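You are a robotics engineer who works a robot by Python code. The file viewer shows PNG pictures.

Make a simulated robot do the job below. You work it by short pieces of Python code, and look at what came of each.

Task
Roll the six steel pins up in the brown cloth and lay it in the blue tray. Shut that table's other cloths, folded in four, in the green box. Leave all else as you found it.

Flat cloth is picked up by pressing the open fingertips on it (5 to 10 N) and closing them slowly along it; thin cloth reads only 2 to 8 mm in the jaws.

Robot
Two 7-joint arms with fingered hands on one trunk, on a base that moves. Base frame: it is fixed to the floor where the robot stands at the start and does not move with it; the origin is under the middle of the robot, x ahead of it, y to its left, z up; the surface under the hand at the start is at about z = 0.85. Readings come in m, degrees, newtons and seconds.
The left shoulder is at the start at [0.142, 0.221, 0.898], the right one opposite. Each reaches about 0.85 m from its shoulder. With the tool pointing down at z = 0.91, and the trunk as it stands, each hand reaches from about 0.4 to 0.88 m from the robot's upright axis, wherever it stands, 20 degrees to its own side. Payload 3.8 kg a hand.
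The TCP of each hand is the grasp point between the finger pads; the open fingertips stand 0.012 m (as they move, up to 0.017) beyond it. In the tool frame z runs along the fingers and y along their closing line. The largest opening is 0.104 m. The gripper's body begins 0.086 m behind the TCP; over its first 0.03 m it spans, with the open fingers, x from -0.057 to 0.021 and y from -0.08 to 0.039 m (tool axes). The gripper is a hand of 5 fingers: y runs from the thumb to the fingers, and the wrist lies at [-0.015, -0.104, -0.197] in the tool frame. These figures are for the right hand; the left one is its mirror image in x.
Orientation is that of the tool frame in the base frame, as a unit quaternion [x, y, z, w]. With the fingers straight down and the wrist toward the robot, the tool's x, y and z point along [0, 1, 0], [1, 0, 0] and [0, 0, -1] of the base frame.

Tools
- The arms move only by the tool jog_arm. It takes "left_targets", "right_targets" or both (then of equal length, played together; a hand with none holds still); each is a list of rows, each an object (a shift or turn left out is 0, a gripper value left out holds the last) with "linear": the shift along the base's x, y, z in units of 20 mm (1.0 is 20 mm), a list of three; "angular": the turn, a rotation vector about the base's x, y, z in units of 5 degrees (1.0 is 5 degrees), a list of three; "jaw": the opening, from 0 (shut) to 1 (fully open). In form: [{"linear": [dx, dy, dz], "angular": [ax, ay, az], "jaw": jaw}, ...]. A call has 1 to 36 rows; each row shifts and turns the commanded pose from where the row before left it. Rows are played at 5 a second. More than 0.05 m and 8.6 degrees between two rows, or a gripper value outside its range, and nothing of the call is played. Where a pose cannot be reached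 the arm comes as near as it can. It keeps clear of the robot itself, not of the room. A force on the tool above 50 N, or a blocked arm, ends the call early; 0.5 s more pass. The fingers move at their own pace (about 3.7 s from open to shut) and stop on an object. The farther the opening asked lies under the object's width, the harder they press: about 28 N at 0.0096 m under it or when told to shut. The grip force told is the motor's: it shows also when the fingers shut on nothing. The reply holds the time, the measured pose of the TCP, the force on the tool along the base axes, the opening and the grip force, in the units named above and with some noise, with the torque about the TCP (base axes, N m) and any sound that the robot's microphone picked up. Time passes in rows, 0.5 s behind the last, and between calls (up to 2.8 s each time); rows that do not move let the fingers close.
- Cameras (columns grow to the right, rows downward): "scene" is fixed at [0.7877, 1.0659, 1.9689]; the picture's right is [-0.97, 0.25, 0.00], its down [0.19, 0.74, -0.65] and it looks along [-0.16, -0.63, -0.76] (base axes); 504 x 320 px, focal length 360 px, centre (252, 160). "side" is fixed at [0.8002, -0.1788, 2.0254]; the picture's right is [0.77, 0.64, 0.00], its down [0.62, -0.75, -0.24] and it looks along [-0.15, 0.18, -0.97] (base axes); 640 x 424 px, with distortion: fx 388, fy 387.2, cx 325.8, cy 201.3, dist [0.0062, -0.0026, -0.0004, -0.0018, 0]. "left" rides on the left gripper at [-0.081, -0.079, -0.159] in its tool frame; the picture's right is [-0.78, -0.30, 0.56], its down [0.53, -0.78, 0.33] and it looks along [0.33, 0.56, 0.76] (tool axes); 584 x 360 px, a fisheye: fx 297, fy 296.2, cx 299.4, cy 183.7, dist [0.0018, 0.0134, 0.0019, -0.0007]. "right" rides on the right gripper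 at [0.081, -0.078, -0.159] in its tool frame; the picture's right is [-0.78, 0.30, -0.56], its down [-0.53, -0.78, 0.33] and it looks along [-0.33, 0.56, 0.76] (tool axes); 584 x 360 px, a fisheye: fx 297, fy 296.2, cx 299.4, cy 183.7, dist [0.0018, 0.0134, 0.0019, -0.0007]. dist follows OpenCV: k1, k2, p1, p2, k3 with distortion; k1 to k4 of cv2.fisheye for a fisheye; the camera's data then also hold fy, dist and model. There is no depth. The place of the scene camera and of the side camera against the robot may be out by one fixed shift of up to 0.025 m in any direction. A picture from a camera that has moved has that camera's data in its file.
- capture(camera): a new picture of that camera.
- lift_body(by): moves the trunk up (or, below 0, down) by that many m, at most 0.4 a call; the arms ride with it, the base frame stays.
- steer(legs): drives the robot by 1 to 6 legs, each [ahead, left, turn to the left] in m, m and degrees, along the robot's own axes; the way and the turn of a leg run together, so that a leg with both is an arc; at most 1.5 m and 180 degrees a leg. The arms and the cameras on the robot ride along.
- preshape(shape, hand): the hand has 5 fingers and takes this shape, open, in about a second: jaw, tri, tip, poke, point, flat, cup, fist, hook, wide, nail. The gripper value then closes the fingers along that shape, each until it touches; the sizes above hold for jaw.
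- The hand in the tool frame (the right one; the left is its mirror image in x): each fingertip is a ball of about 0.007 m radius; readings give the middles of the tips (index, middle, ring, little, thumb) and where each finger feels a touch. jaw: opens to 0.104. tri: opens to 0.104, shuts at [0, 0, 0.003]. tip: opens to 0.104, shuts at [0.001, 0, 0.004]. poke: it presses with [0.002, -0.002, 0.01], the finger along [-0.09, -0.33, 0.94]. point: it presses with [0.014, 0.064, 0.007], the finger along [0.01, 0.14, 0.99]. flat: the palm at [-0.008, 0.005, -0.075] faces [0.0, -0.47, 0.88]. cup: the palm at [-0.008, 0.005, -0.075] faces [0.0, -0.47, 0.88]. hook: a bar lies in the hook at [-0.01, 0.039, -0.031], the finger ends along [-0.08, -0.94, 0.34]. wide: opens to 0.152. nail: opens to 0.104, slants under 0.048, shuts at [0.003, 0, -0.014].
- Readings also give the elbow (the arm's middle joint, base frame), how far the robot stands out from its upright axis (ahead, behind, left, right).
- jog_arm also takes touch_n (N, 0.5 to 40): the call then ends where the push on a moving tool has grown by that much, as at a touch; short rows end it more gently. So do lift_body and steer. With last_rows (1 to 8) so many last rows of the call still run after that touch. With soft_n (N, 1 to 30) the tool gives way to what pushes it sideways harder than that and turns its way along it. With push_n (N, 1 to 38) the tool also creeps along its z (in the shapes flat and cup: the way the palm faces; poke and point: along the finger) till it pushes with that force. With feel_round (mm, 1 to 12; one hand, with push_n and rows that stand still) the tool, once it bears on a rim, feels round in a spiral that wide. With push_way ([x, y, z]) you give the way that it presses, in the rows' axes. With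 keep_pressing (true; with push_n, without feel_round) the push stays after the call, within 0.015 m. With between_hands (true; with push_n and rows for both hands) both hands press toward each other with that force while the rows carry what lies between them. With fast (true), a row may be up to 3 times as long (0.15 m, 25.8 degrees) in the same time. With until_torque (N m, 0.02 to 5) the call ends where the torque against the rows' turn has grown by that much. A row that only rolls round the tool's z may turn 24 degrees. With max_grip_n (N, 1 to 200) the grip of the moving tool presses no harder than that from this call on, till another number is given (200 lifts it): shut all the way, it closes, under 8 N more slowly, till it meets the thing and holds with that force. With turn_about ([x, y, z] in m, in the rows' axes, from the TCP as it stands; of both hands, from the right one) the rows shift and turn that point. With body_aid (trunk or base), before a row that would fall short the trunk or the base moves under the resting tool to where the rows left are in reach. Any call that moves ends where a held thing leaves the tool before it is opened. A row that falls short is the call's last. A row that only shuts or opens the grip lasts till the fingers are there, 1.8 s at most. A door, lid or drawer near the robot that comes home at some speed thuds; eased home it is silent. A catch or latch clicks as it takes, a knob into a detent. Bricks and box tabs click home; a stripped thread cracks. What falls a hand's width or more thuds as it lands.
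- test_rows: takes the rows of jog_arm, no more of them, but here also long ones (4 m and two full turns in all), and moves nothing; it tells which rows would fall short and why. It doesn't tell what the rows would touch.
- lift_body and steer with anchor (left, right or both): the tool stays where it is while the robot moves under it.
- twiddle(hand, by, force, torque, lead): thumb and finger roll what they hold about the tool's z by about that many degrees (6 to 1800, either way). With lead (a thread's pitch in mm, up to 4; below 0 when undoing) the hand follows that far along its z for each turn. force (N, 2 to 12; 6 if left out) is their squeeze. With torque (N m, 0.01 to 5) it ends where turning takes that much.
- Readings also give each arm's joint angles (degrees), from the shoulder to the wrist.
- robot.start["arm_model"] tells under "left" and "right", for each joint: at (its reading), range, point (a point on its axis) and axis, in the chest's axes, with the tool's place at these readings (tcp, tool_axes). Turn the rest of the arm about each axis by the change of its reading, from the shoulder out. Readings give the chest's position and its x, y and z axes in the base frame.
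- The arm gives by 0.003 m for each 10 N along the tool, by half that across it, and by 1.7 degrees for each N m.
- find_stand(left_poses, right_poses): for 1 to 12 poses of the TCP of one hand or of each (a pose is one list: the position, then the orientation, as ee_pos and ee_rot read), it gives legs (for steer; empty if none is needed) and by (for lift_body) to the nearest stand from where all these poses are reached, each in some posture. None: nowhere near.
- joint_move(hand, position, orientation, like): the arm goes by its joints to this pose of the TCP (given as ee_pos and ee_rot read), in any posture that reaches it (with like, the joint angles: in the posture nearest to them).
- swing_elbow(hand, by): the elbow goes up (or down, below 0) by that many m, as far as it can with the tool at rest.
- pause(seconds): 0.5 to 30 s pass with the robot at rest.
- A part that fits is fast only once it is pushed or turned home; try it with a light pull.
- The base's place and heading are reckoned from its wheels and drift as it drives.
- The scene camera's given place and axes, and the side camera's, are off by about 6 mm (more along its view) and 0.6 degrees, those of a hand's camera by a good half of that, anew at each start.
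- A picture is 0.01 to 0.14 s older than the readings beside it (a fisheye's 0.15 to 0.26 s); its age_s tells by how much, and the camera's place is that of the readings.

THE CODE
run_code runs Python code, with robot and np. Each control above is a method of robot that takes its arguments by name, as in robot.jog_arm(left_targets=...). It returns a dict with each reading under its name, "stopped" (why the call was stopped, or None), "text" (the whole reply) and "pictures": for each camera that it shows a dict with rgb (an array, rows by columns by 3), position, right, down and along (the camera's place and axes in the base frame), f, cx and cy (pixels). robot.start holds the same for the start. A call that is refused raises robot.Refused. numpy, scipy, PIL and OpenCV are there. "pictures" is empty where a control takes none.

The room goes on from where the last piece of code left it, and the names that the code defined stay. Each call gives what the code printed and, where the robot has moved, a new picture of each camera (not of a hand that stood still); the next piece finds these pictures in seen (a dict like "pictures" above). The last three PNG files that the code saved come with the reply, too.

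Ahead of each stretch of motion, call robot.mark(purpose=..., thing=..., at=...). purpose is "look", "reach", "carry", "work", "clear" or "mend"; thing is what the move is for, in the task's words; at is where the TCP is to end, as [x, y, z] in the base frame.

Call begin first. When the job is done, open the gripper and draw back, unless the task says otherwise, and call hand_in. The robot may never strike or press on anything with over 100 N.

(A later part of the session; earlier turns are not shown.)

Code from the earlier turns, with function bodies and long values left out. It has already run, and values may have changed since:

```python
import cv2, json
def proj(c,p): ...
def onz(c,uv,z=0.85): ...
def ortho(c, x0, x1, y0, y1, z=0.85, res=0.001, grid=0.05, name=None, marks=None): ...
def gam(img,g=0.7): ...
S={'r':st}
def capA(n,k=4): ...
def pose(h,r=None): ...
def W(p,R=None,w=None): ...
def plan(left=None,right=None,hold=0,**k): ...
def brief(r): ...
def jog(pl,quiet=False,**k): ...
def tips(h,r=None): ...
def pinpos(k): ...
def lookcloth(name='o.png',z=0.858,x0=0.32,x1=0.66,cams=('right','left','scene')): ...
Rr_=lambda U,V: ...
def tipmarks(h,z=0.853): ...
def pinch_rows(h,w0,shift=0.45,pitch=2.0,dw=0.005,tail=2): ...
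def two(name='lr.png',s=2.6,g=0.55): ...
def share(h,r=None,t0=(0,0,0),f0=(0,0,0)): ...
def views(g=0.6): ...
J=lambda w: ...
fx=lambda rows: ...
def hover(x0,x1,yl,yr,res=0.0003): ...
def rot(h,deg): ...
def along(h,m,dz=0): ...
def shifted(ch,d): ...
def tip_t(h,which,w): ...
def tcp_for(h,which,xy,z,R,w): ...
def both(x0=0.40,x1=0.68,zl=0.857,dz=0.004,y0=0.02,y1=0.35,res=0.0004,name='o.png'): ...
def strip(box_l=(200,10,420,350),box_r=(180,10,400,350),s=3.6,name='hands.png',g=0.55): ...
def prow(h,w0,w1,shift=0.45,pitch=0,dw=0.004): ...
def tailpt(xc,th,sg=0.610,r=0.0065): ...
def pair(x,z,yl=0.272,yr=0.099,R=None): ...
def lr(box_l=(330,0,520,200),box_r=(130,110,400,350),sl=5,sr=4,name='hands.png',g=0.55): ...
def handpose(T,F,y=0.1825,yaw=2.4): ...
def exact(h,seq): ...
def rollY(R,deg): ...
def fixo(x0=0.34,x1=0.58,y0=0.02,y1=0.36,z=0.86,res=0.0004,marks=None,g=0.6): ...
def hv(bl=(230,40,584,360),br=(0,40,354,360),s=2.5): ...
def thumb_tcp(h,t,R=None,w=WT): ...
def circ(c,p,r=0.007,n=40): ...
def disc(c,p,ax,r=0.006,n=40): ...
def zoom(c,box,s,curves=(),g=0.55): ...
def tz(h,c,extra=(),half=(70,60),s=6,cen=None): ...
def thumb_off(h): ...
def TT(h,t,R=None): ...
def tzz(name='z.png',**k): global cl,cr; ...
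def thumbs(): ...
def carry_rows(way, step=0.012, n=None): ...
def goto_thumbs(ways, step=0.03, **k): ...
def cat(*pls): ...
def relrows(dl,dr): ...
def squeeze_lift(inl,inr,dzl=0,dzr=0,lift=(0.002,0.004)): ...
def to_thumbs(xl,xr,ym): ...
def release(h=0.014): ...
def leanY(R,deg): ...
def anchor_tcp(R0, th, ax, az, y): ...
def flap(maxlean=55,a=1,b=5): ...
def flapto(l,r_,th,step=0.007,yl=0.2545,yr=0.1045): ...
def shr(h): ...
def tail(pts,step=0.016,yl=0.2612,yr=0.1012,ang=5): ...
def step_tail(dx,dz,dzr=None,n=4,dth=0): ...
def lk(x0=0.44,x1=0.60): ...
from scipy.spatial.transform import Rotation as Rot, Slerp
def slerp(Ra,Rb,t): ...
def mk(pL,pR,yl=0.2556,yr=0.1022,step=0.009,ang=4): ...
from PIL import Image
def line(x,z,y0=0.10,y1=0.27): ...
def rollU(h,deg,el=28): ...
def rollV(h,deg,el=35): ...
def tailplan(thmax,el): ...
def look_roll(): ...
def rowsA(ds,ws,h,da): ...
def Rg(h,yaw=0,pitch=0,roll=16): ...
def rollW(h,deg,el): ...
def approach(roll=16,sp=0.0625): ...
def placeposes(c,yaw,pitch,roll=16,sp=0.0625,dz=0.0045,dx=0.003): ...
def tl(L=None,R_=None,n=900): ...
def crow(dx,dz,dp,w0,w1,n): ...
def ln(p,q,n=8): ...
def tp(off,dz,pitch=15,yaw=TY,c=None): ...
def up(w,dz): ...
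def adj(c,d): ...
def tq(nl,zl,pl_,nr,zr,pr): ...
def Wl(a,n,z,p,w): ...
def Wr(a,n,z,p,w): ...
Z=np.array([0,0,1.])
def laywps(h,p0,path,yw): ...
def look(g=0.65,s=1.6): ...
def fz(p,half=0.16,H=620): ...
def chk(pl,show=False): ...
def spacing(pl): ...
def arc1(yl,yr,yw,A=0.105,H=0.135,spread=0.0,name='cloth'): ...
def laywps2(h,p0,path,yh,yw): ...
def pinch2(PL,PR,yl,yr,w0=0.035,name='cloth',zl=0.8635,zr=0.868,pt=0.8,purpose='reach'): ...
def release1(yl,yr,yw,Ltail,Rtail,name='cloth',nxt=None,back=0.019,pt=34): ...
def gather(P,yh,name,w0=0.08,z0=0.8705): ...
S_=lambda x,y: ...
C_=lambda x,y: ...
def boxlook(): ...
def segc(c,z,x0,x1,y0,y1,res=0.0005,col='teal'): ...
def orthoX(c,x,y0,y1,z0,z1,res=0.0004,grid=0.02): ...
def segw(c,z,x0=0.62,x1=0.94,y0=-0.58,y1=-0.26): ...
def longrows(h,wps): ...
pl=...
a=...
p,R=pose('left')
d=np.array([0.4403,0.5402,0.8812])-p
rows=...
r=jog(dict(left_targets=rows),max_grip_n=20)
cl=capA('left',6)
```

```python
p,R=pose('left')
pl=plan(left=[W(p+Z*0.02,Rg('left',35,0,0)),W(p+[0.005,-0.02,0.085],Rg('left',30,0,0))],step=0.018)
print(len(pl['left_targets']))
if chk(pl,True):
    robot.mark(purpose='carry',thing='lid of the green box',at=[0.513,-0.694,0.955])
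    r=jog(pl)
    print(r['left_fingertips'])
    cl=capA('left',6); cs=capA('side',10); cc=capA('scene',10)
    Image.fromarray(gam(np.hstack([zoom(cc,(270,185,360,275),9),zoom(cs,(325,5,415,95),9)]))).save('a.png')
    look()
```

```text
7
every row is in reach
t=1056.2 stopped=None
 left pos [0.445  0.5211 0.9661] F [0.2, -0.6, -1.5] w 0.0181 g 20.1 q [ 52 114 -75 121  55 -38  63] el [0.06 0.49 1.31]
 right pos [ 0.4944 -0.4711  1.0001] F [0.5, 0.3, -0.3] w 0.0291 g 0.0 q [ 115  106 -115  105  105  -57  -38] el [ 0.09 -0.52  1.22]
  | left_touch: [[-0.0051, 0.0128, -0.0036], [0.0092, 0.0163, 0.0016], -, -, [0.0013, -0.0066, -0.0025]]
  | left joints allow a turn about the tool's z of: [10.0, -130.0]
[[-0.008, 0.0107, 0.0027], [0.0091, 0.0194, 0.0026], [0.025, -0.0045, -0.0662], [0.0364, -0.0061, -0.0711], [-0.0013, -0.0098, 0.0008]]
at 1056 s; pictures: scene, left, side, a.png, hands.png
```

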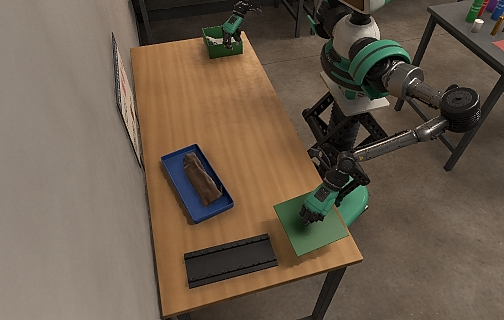

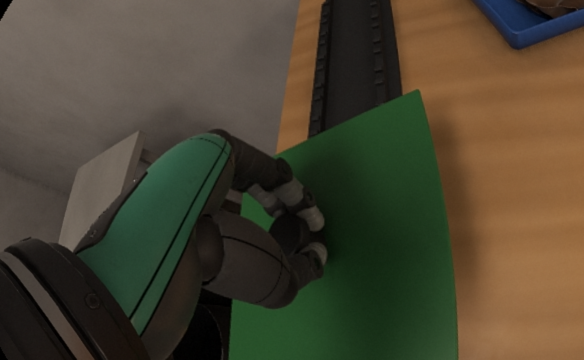

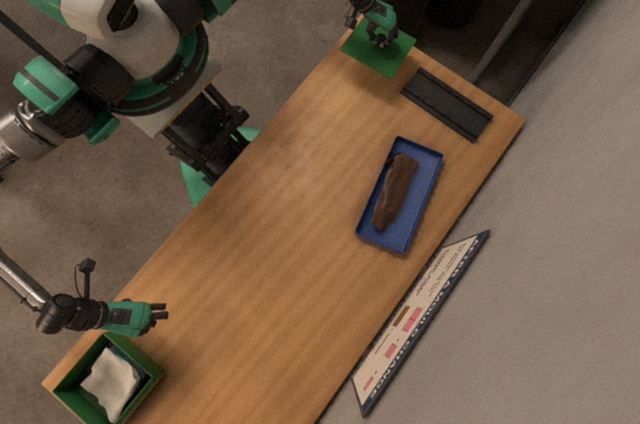

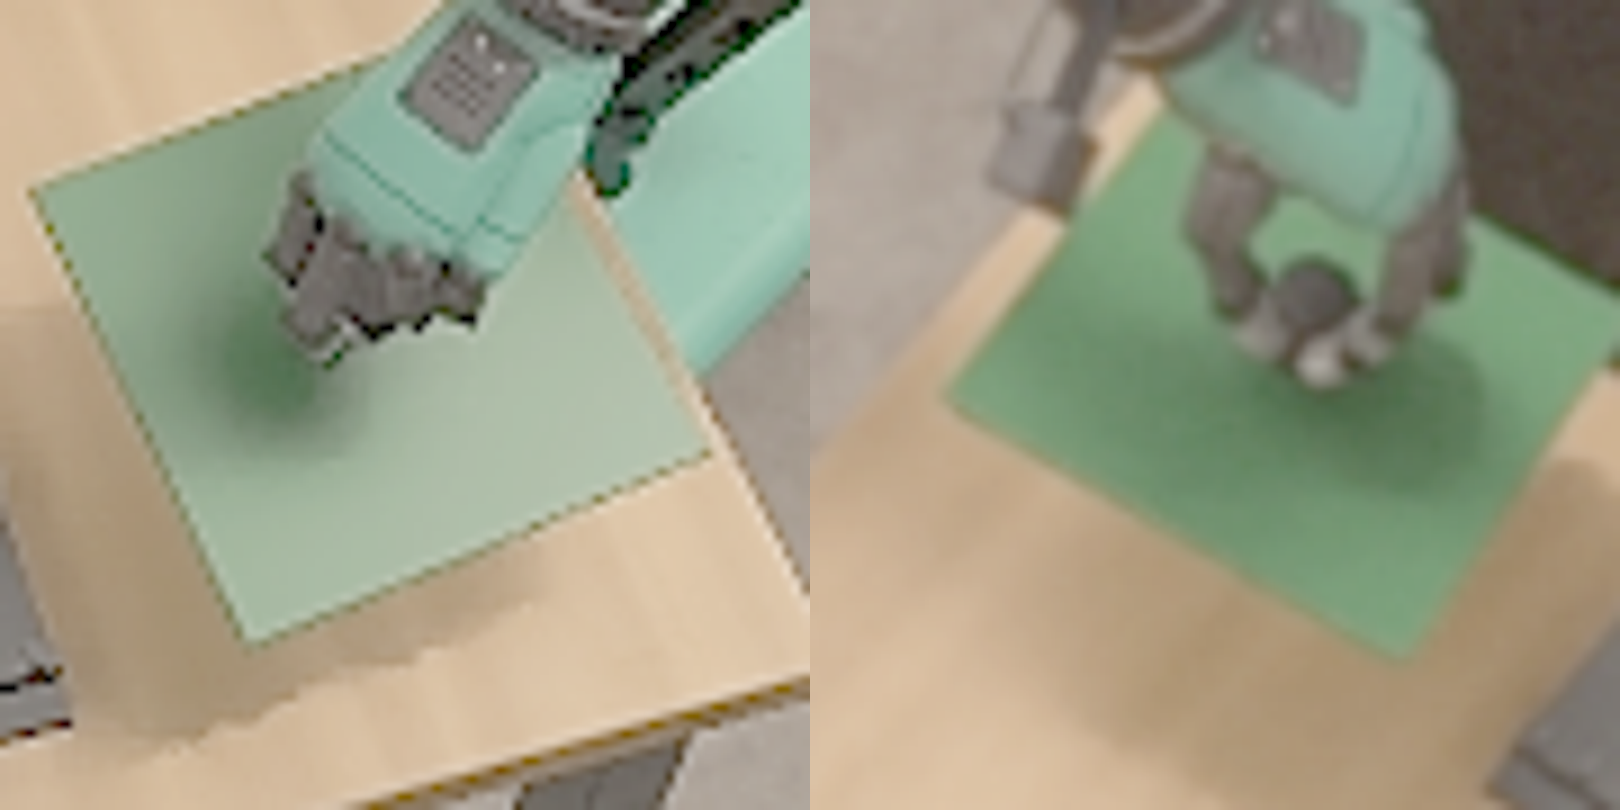

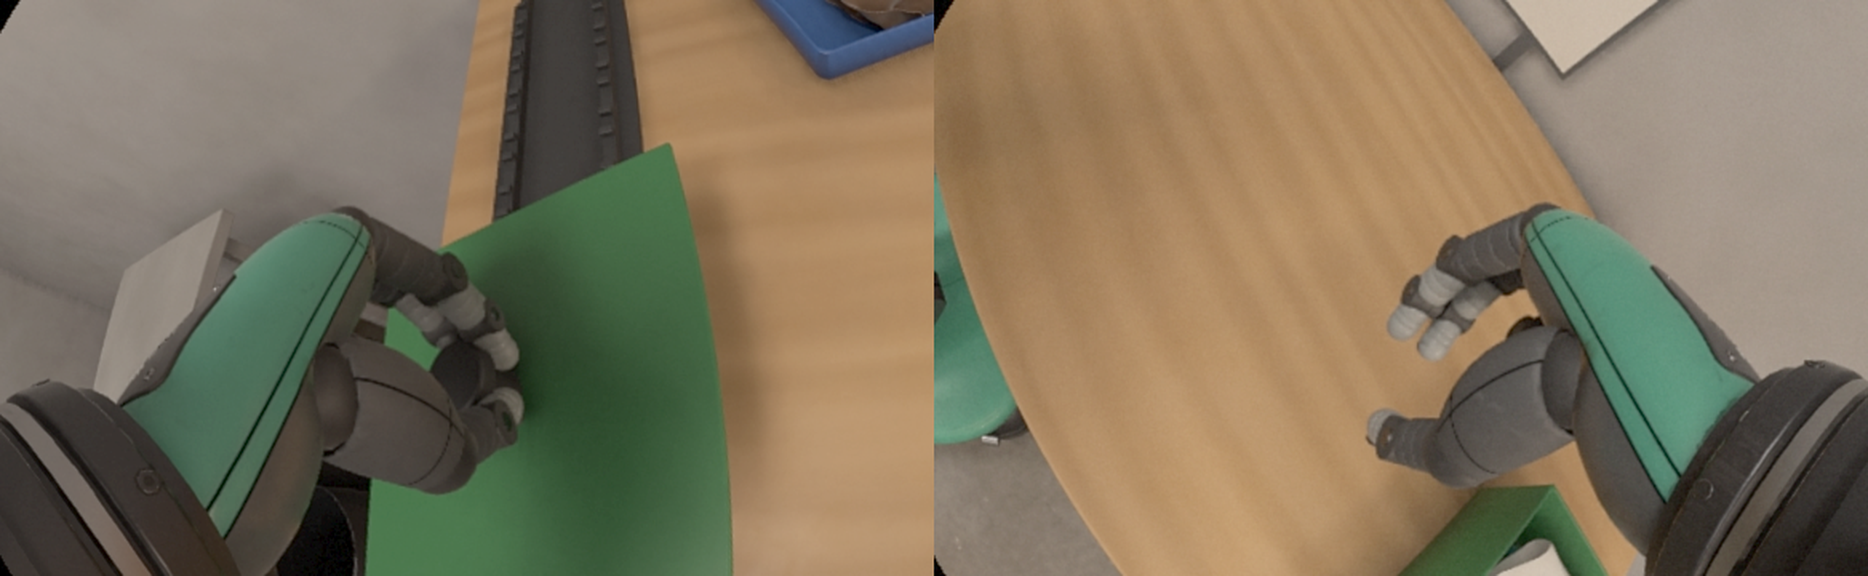

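```python
from scipy.optimize import least_squares
HL=0.0913
CN={'FR':(1,-1),'FL':(1,1),'NL':(-1,1),'NR':(-1,-1)}
def lidfit(obs,x0):
    def res(x):
        Rm=Rot.from_euler('zyx',x[3:6],degrees=True).as_matrix(); o=[]
        for c,n,uv,w in obs:
            P=x[:3]+Rm@np.array([CN[n][0]*HL,CN[n][1]*HL,0])
            o+=list(w*(proj(c,P)-np.array(uv)))
        return o
    s=least_squares(res,x0); return s.x,np.round(s.fun,1)
obs=[(cc,'FR',(272.8,205.6),1),(cc,'FL',(297.1,255.9),1),(cc,'NL',(348.6,235.1),1),(cs,'NR',(339.3,48.7),1),(cs,'FR',(390.9,78.4),1),(cs,'FL',(415.1,38.4),0.5)]
x,f=lidfit(obs,[0.455,0.52,0.95,12,0,0]); print(x,f)
Rm=Rot.from_euler('zyx',x[3:6],degrees=True).as_matrix(); print('normal',Rm[:,2], 'tilt',np.degrees(np.arccos(Rm[2,2])))
for n in CN: print(n,x[:3]+Rm@np.array([CN[n][0]*HL,CN[n][1]*HL,0]))
r=robot.pause(seconds=1.0); S['r']=r; brief(r); print(r['left_fingertips'])
cl2=capA('left',6)
Image.fromarray(gam(np.hstack([zoom(cl,(220,140,400,320),5),zoom(cl2,(220,140,400,320),5)]))).save('a.png')
```

```text
[ 0.4535  0.5182  0.9512  8.8028  1.0955 -9.003 ] [-0.1 -0.2  0.   0.4  0.2 -0.2 -0.4  0.1  0.1 -0.1  0.8  0.4]
normal [0.0191 0.1565 0.9875] tilt 9.06889212491364
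FR [0.5577 0.4426 0.9612]
FL [0.5298 0.6209 0.9335]
NL [0.3494 0.5938 0.9413]
NR [0.3773 0.4155 0.969 ]
t=1057.2 stopped=None
 left pos [0.4452 0.5206 0.9657] F [0.7, -0.3, -1.5] w 0.0186 g 20.4 q [ 52 114 -75 121  55 -38  63] el [0.06 0.49 1.31]
 right pos [ 0.4945 -0.4711  1.0001] F [0.5, 0.1, -0.2] w 0.0291 g 0.1 q [ 115  106 -115  105  105  -57  -38] el [ 0.09 -0.52  1.22]
  | left_mean force: [0.5, -0.53, -1.46]
  | left_touch: [[-0.0053, 0.0133, -0.0036], [0.0102, 0.0155, 0.002], -, -, [0.001, -0.007, -0.003]]
  | right_mean force: [0.61, 0.28, -0.17]
[[-0.008, 0.011, 0.0024], [0.0103, 0.0193, 0.0047], [0.025, -0.0045, -0.0662], [0.0364, -0.0061, -0.0711], [-0.0013, -0.0098, 0.0008]]
at 1057 s; pictures: scene, side, a.png
```

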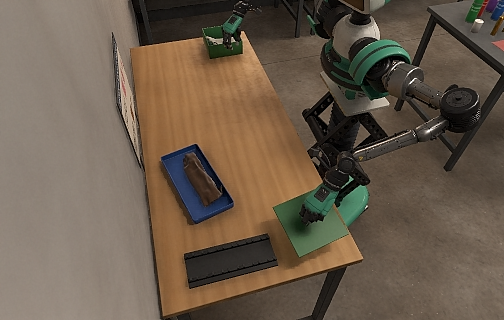

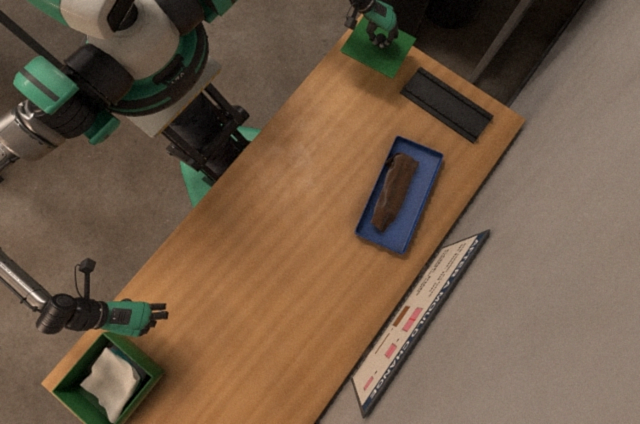

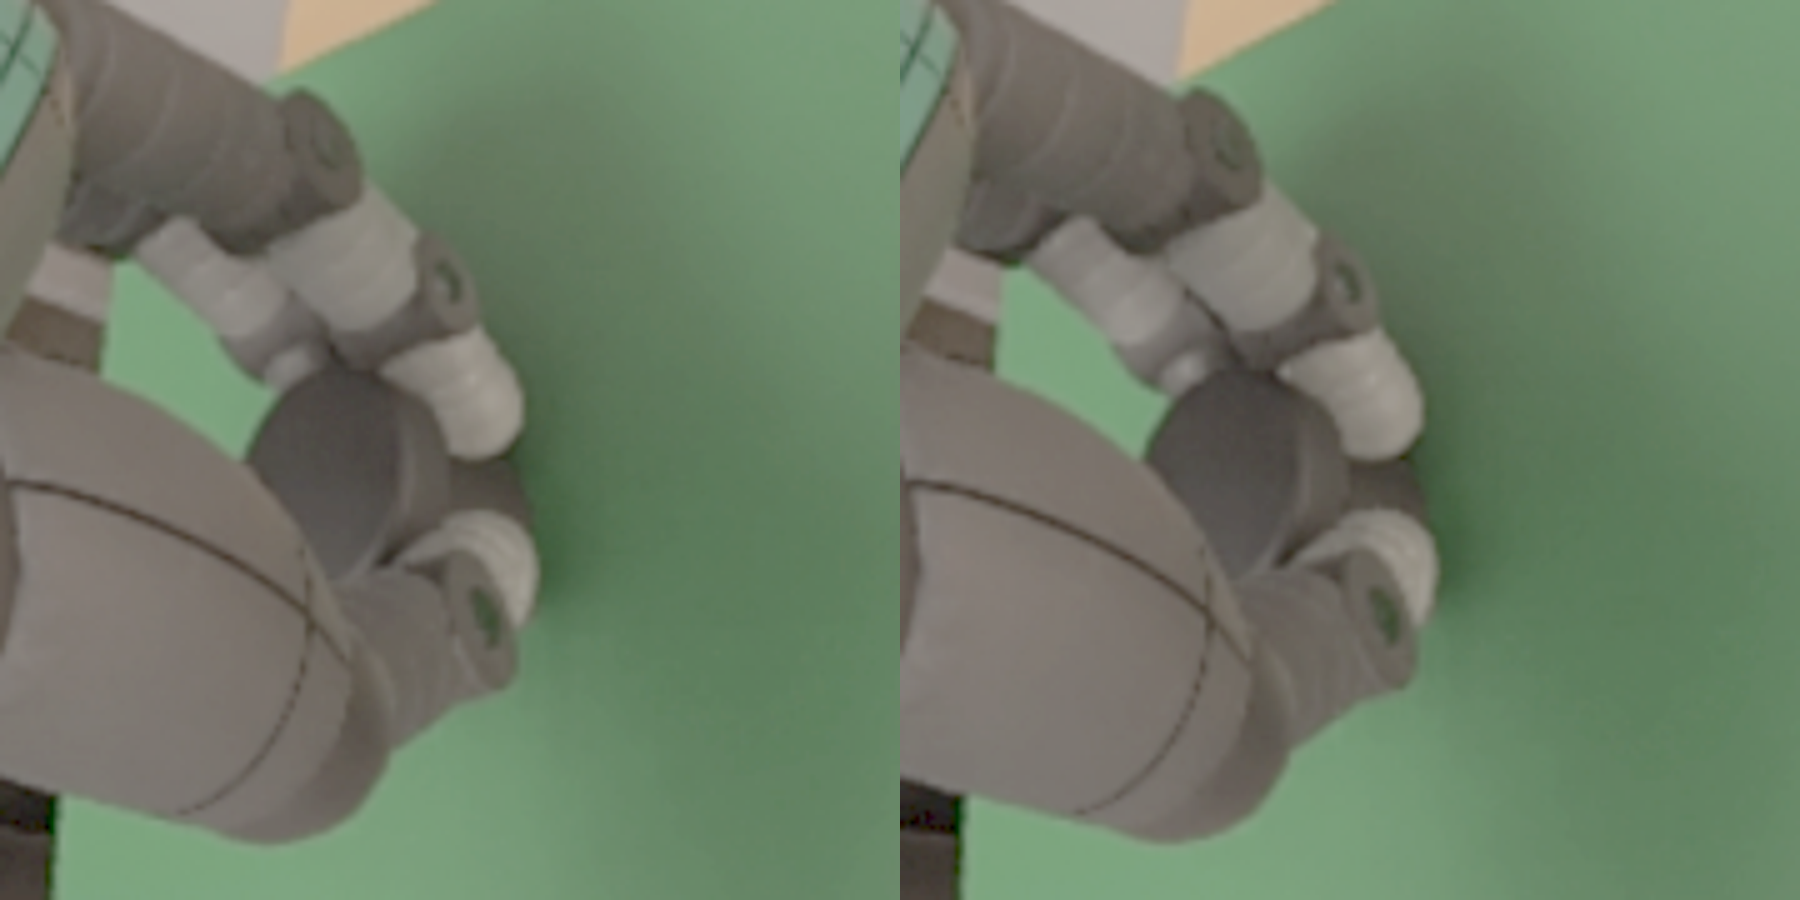

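```python
p,R=pose('left')
Rrel=R.T@Rm   # lid axes in tool frame
r=robot.steer(legs=[[0,-0.432,0]]); S['r']=r; brief(r); print(r['left_fingertips'])
print([l for l in r['text'].split('\n') if l.startswith('robot x')])
cl=capA('left',6); cs=capA('side',10); cc=capA('scene',10); cr=capA('right',6)
p,R=pose('left')
def crop(c,P,h,s):
    uv=proj(c,np.array(P)); u0,v0=int(uv[0])-h,int(uv[1])-h
    return zoom(c,(u0,v0,u0+2*h,v0+2*h),s),(u0,v0)
a,oa=crop(cc,p-Z*0.015,40,10); b,ob=crop(cs,p-Z*0.015,50,8); print(oa,ob)
Image.fromarray(gam(np.hstack([a,b]))).save('a.png')
Image.fromarray(gam(np.hstack([zoom(cl,(220,140,400,320),4),zoom(cr,(30,0,300,220),720/220)[:720]]))).save('b.png')
```

```text
t=1060.5 stopped=None
 left pos [0.4505 0.0878 0.9649] F [0.5, -0.3, -1.2] w 0.0184 g 20.1 q [ 52 114 -75 121  55 -38  63] el [0.06 0.06 1.32]
 right pos [ 0.4961 -0.9042  1.0006] F [0.7, 0.2, 0.4] w 0.0291 g 0.1 q [ 115  106 -115  105  105  -57  -38] el [ 0.09 -0.95  1.22]
  | left_touch: [[-0.0052, 0.012, -0.0029], [0.0078, 0.0148, 0.0021], -, -, [0.0, -0.0067, -0.0022]]
[[-0.0085, 0.0108, 0.0014], [0.0076, 0.0189, 0.0035], [0.025, -0.0045, -0.0662], [0.0364, -0.0061, -0.0711], [-0.002, -0.0097, 0.0011]]
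['robot x, y, heading: [0.1051, -0.4392, 0.4]']
(233, 89) (236, 93)
at 1060 s; pictures: scene, right, left, side, a.png, b.png
```

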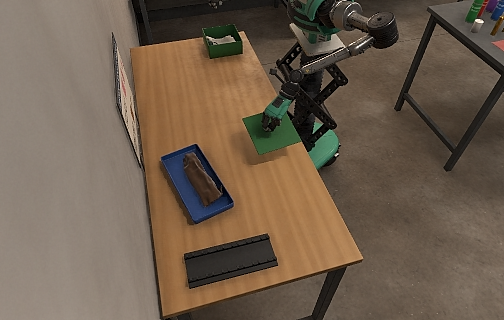

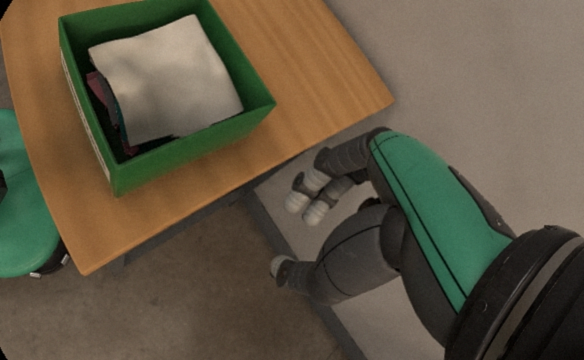

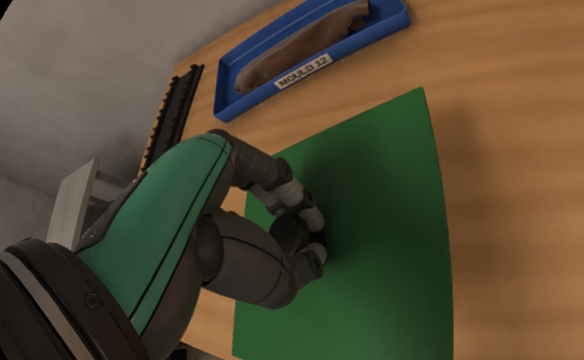

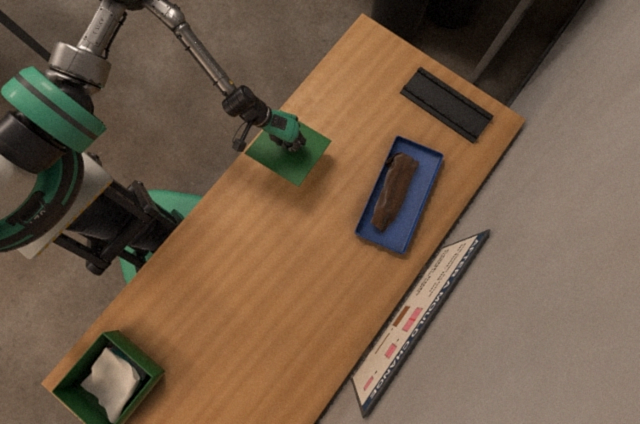

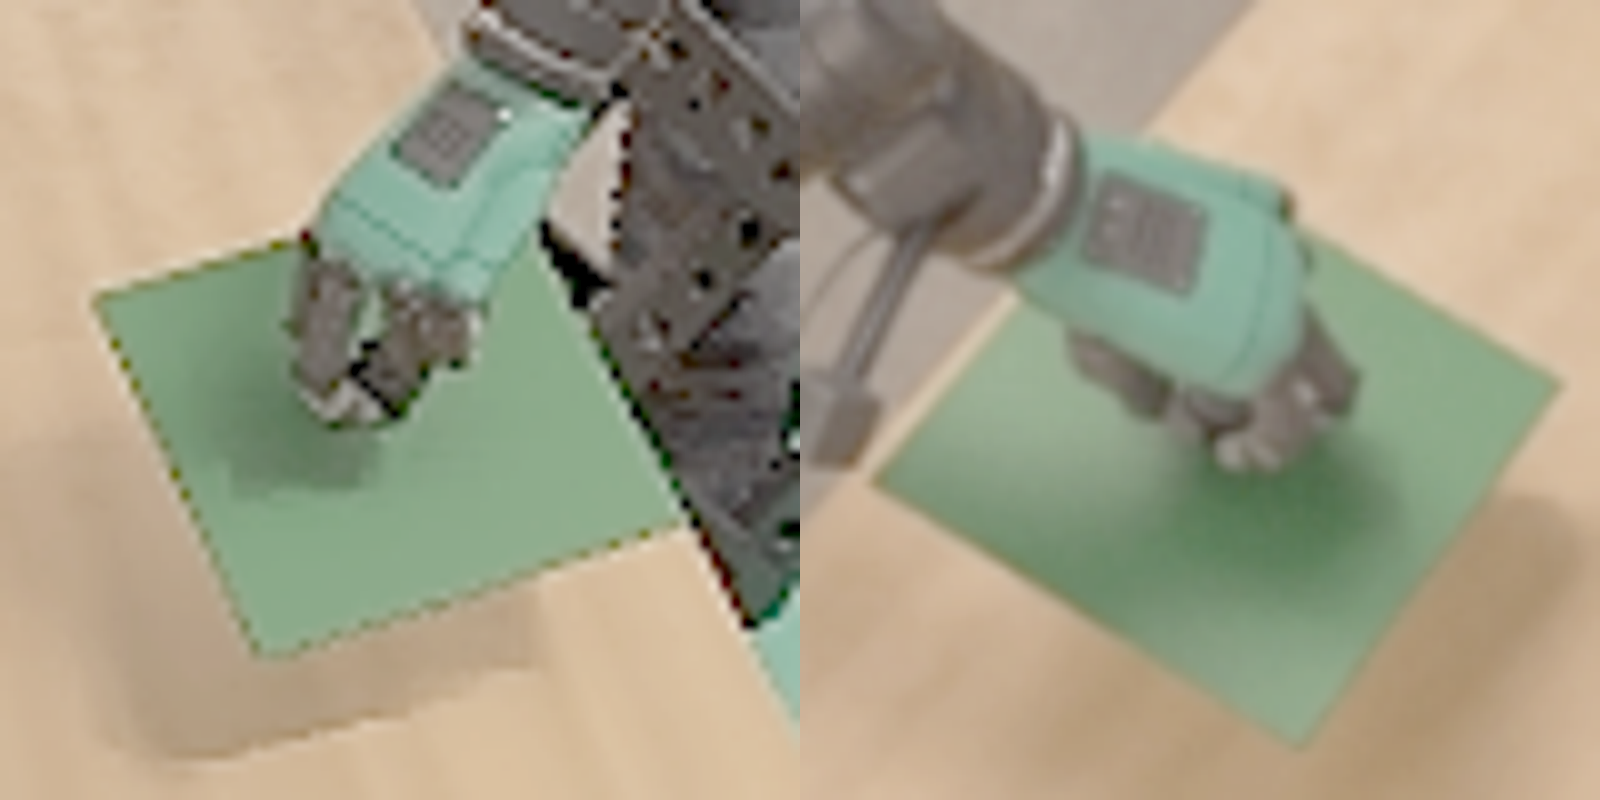

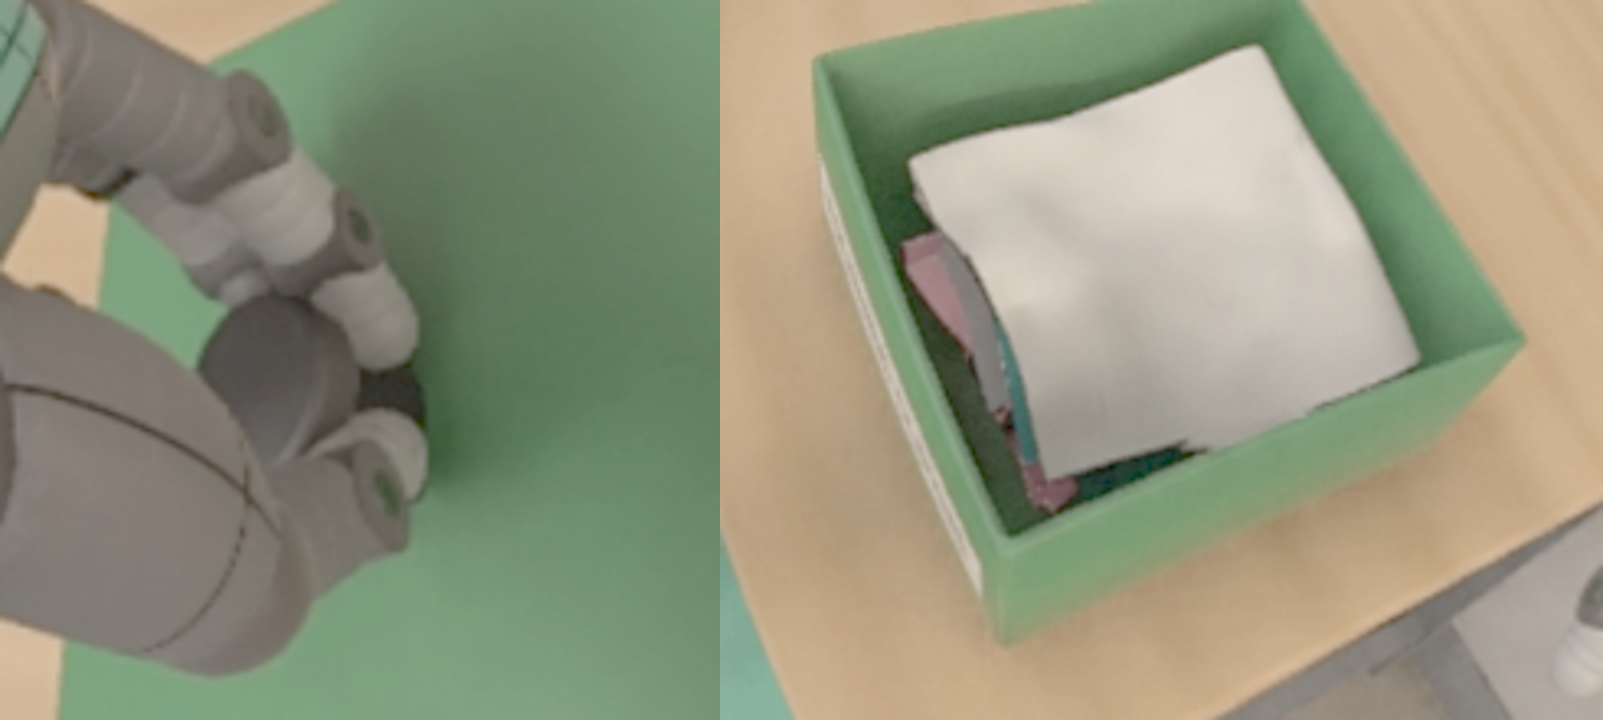

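```python
obs=[(cc,'FR',(241.3,118.2),1),(cc,'FL',(258.7,154.7),1),(cc,'NL',(301.2,140.8),1),(cs,'NR',(244.25,152.75),1),(cs,'FR',(297.75,186.6),1),(cs,'FL',(331.1,140.4),1)]
x,f=lidfit(obs,[0.455,0.09,0.95,9,0,-9]); print(x,f)
Rm=Rot.from_euler('zyx',x[3:6],degrees=True).as_matrix(); print('fixed normal',Rm[:,2],'xaxis',Rm[:,0])
from scipy.ndimage import map_coordinates
def green(c):
    im=c['rgb'].astype(float); return (im[...,1]-im[...,0])/(im[...,1]+im[...,0]+8)
def edgepts(c,x,hl=HL,rng=7,n=24,thr=0.12):
    g=green(c); Rm=Rot.from_euler('zyx',x[3:6],degrees=True).as_matrix(); out=[]
    for k,(a,b) in enumerate((('FR','FL'),('FL','NL'),('NL','NR'),('NR','FR'))):
        A=np.array(CN[a]+(0,))*hl; B=np.array(CN[b]+(0,))*hl
        for t in np.linspace(0.04,0.96,n):
            q=A+(B-A)*t; uv=proj(c,x[:3]+Rm@q); uv2=proj(c,x[:3]+Rm@(q+(B-A)*0.01)); uvo=proj(c,x[:3]+Rm@(q+(A+B)*0.01))
            d=uv2-uv; d/=np.linalg.norm(d); nn=np.array([-d[1],d[0]]); nn*=np.sign(nn@(uvo-uv))
            s=np.arange(-rng-3,rng+3.01,0.25); P=uv+s[:,None]*nn
            if P[:,0].min()<1 or P[:,1].min()<1 or P[:,0].max()>g.shape[1]-2 or P[:,1].max()>g.shape[0]-2: continue
            v=map_coordinates(g,[P[:,1],P[:,0]],order=1)
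            hi,lo=v[:8].mean(),v[-8:].mean()
            if hi<thr or lo>-0.08: continue
            m=(hi+lo)/2; i=np.where((v[:-1]>=m)&(v[1:]<m))[0]
            if len(i)!=1: continue
            i=i[0]; ss=s[i]+0.25*(v[i]-m)/(v[i]-v[i+1]); out.append((k,uv+ss*nn))
    return out
EN=(('FR','FL'),('FL','NL'),('NL','NR'),('NR','FR'))
def edgeres(c,x,pts,hl=HL):
    Rm=Rot.from_euler('zyx',x[3:6],degrees=True).as_matrix(); o=[]; cp=np.array(c['position'])
    for k,uv in pts:
        A=x[:3]+Rm@(np.array(CN[EN[k][0]]+(0,))*hl); B=x[:3]+Rm@(np.array(CN[EN[k][1]]+(0,))*hl)
        nrm=np.cross(A-cp,B-cp); nrm/=np.linalg.norm(nrm)
        d=onz(c,uv,0.5)-cp; d/=np.linalg.norm(d); o.append(nrm@d*c['f'])
    return o
xl=x.copy(); xl[:3]=p+[0,0.003,-0.016]
for rng in (14,6,4):
    pts=edgepts(cl,xl,rng=rng)
    s=least_squares(lambda y:edgeres(cl,y,pts)+list((y[:3]-(p+[0,0.003,-0.015]))*100),xl,loss='soft_l1'); xl=s.x
    print(len(pts),[sum(1 for k,_ in pts if k==j) for j in range(4)],xl,np.std(s.fun))
Rl=Rot.from_euler('zyx',xl[3:6],degrees=True).as_matrix(); print('hand normal',Rl[:,2],'xaxis',Rl[:,0],'rel',R.T@(xl[:3]-p))
im=np.ascontiguousarray(gam(cl['rgb'])); im=cv2.resize(im,None,fx=2.5,fy=2.5,interpolation=cv2.INTER_CUBIC)
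for k,uv in pts: cv2.circle(im,tuple(int(round((t+0.5)*2.5-0.5)) for t in uv),2,(255,0,0),-1)
Image.fromarray(im).save('a.png')
for n,uv in (('NL',(30+(813-720)/3.273-.5,60/3.273-.5)),('NR',(30+(1003-720)/3.273-.5,545/3.273-.5)),('FR',(30+(1526-720)/3.273-.5,340/3.273-.5))): print(n,onz(cr,uv,0.933))
```

```text
[  0.4609   0.0839   0.9484   7.9277   0.9188 -11.3655] [ 0.5 -0.  -0.2 -0.1  0.3  0.  -0.4  0.1  0.4  0.1  0.2  0.2]
fixed normal [0.016  0.197  0.9803] xaxis [ 0.9903  0.1321 -0.0428]
48 [18, 8, 0, 22] [  0.448    0.0864   0.9526   7.3021   0.4509 -11.5019] 0.1402542018873598
48 [18, 9, 0, 21] [  0.4477   0.0863   0.9528   7.2856   0.3705 -11.5795] 0.14478152758254087
49 [19, 9, 0, 21] [  0.4479   0.0863   0.9527   7.2879   0.3848 -11.5396] 0.1508613885449619
hand normal [0.0067 0.2    0.9798] xaxis [ 0.9919  0.123  -0.0319] rel [ 0.     -0.0029  0.0123]
NL [ 0.4174 -0.6187  0.933 ]
NR [ 0.427  -0.7945  0.933 ]
FR [ 0.6059 -0.787   0.933 ]
at 1060 s; pictures: a.png
```

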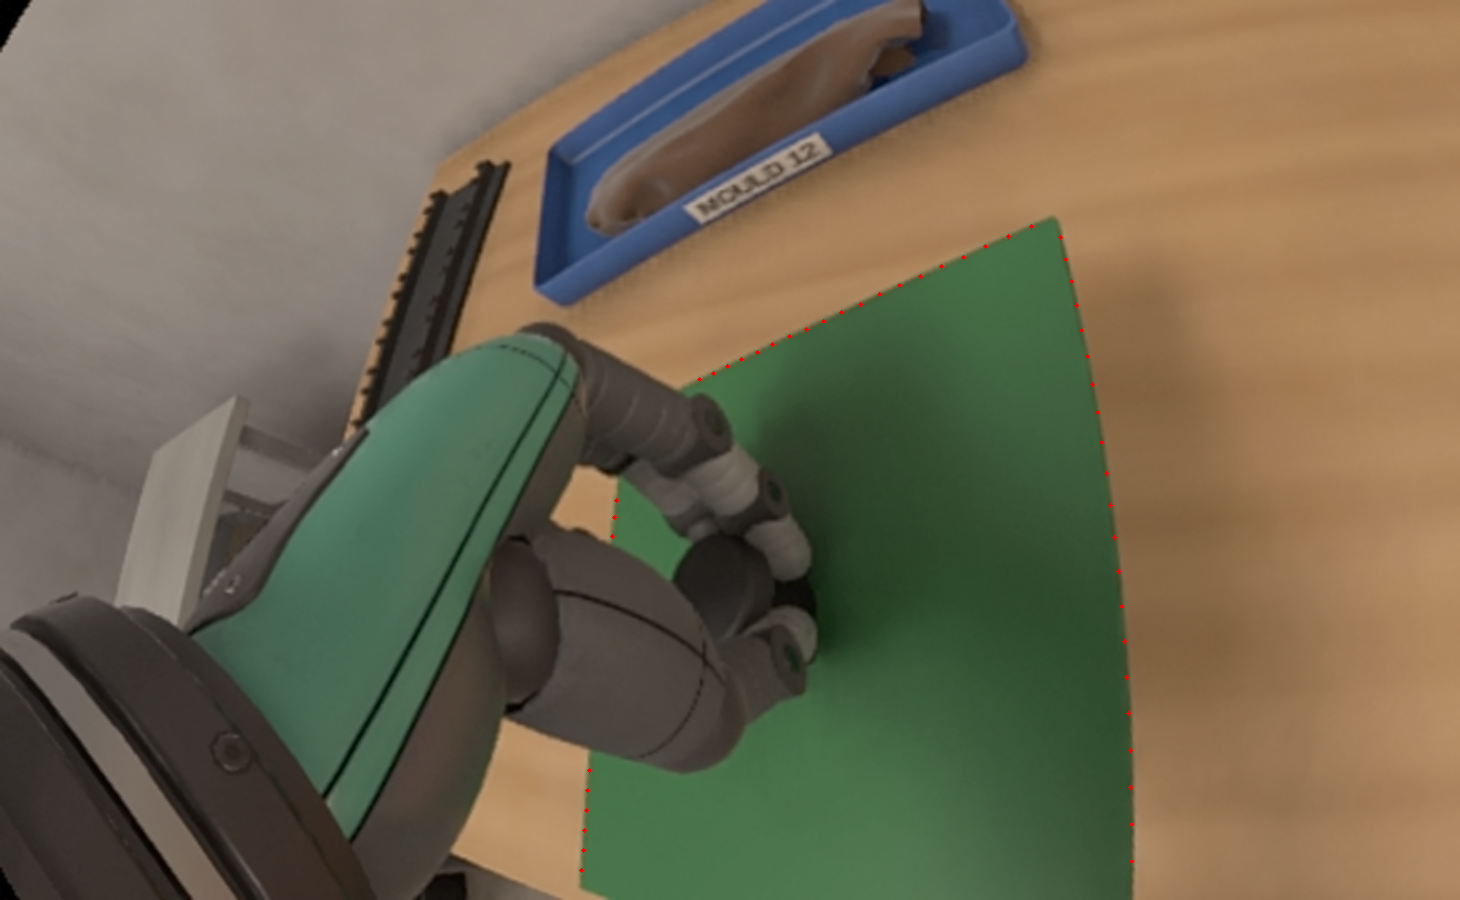

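```python
p,R=pose('left')
Rrel=R.T@Rl; prel=R.T@(xl[:3]-p)
def handfor(c,yaw,tilt=0.0):
    Rt=Rot.from_euler('z',yaw,degrees=True).as_matrix()
    Rh=Rt@Rrel.T
    return W(np.array(c)-Rh@prel,Rh)
Lw=[handfor([0.49,-0.08,0.98],-12),handfor([0.53,-0.33,1.0],-45),handfor([0.52,-0.57,1.003],-77),handfor([0.508,-0.70,0.982],-87.3)]
pl=plan(left=Lw,step=0.036,ang=6)
print(len(pl['left_targets']))
print(Lw[-1]['p'],Lw[-1]['R'])
ok=chk(pl,True)
pl2=plan(left=Lw+[handfor([0.508,-0.70,0.93],-87.3)],step=0.042); print(chk(pl2,True))
if ok:
    r=jog(pl); print(r['left_fingertips'])
    look()
```

```text
24
[ 0.5068 -0.7025  0.9943] [[ 0.8858  0.4205  0.1963]
 [ 0.4317 -0.9019 -0.0159]
 [ 0.1703  0.0988 -0.9804]]
every row is in reach
every row is in reach
True
t=1065.7 stopped=None
 left pos [ 0.5068 -0.7045  0.9947] F [0.3, -0.3, -1.2] w 0.0175 g 19.9 q [ 76  -5 -86  86  45 -59  29] el [ 0.41 -0.27  1.17]
 right pos [ 0.496  -0.9059  0.9995] F [0.4, 0.1, -0.1] w 0.0291 g 0.0 q [ 115  106 -116  105  105  -57  -38] el [ 0.09 -0.95  1.22]
  | left_touch: [[-0.0041, 0.0121, -0.0033], [0.0095, 0.015, 0.0016], -, -, [0.0006, -0.0085, -0.0034]]
  | left joints allow a turn about the tool's z of: [70.0, -60.0]
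[[-0.0083, 0.0113, 0.0031], [0.0083, 0.0183, 0.0029], [0.025, -0.0045, -0.0662], [0.0364, -0.0061, -0.0711], [-0.0005, -0.0107, 0.0022]]
at 1066 s; pictures: scene, left, side, hands.png
```

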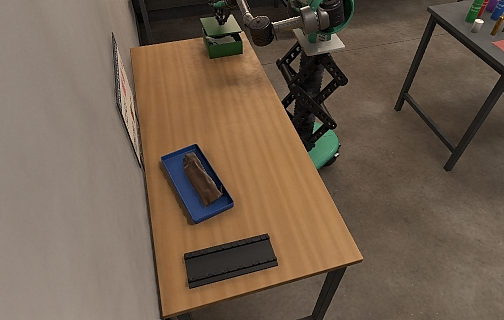

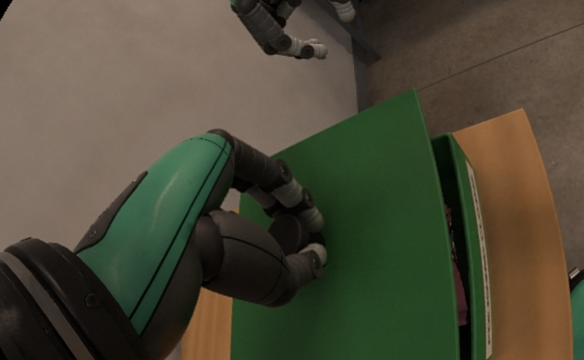

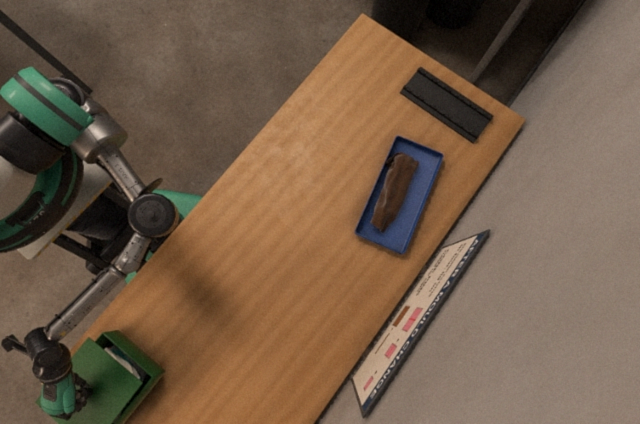

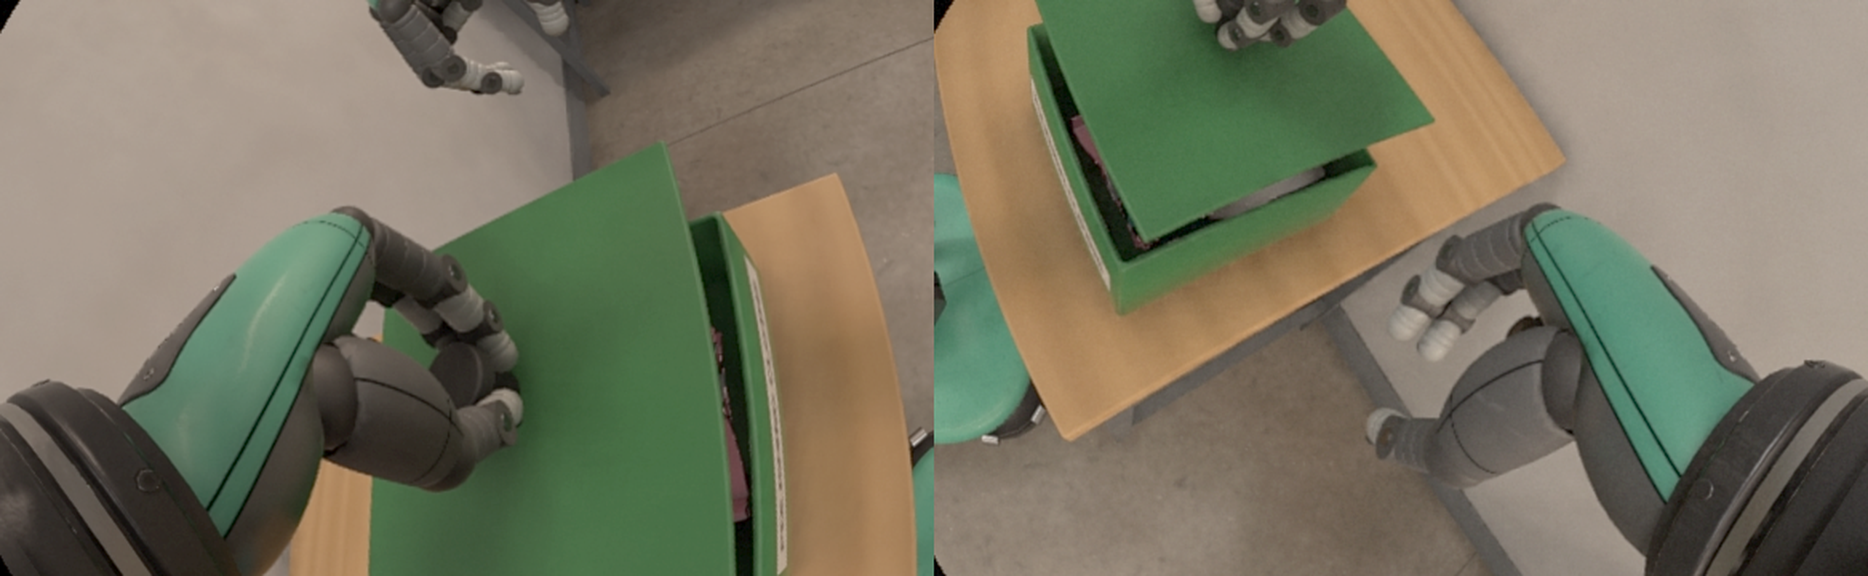

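```python
cl=capA('left',8); cs=capA('side',12); cc=capA('scene',12); cr=capA('right',8)
Image.fromarray(gam(zoom(cr,(50,0,330,210),6),0.55)).save('a.png')
Image.fromarray(gam(np.hstack([zoom(cl,(380,70,520,360),3.4),zoom(cs,(50,324,170,424),986/100)[:986]]),0.55)).save('b.png')
p,R=pose('left')
Rl0=R@Rrel; x0=np.r_[p+R@prel,Rot.from_matrix(Rl0).as_euler('zyx',degrees=True)]; print(x0)
```

```text
[  0.508   -0.7021   0.9824 -87.3941  -0.0112  -0.2785]
at 1066 s; pictures: a.png, b.png
```

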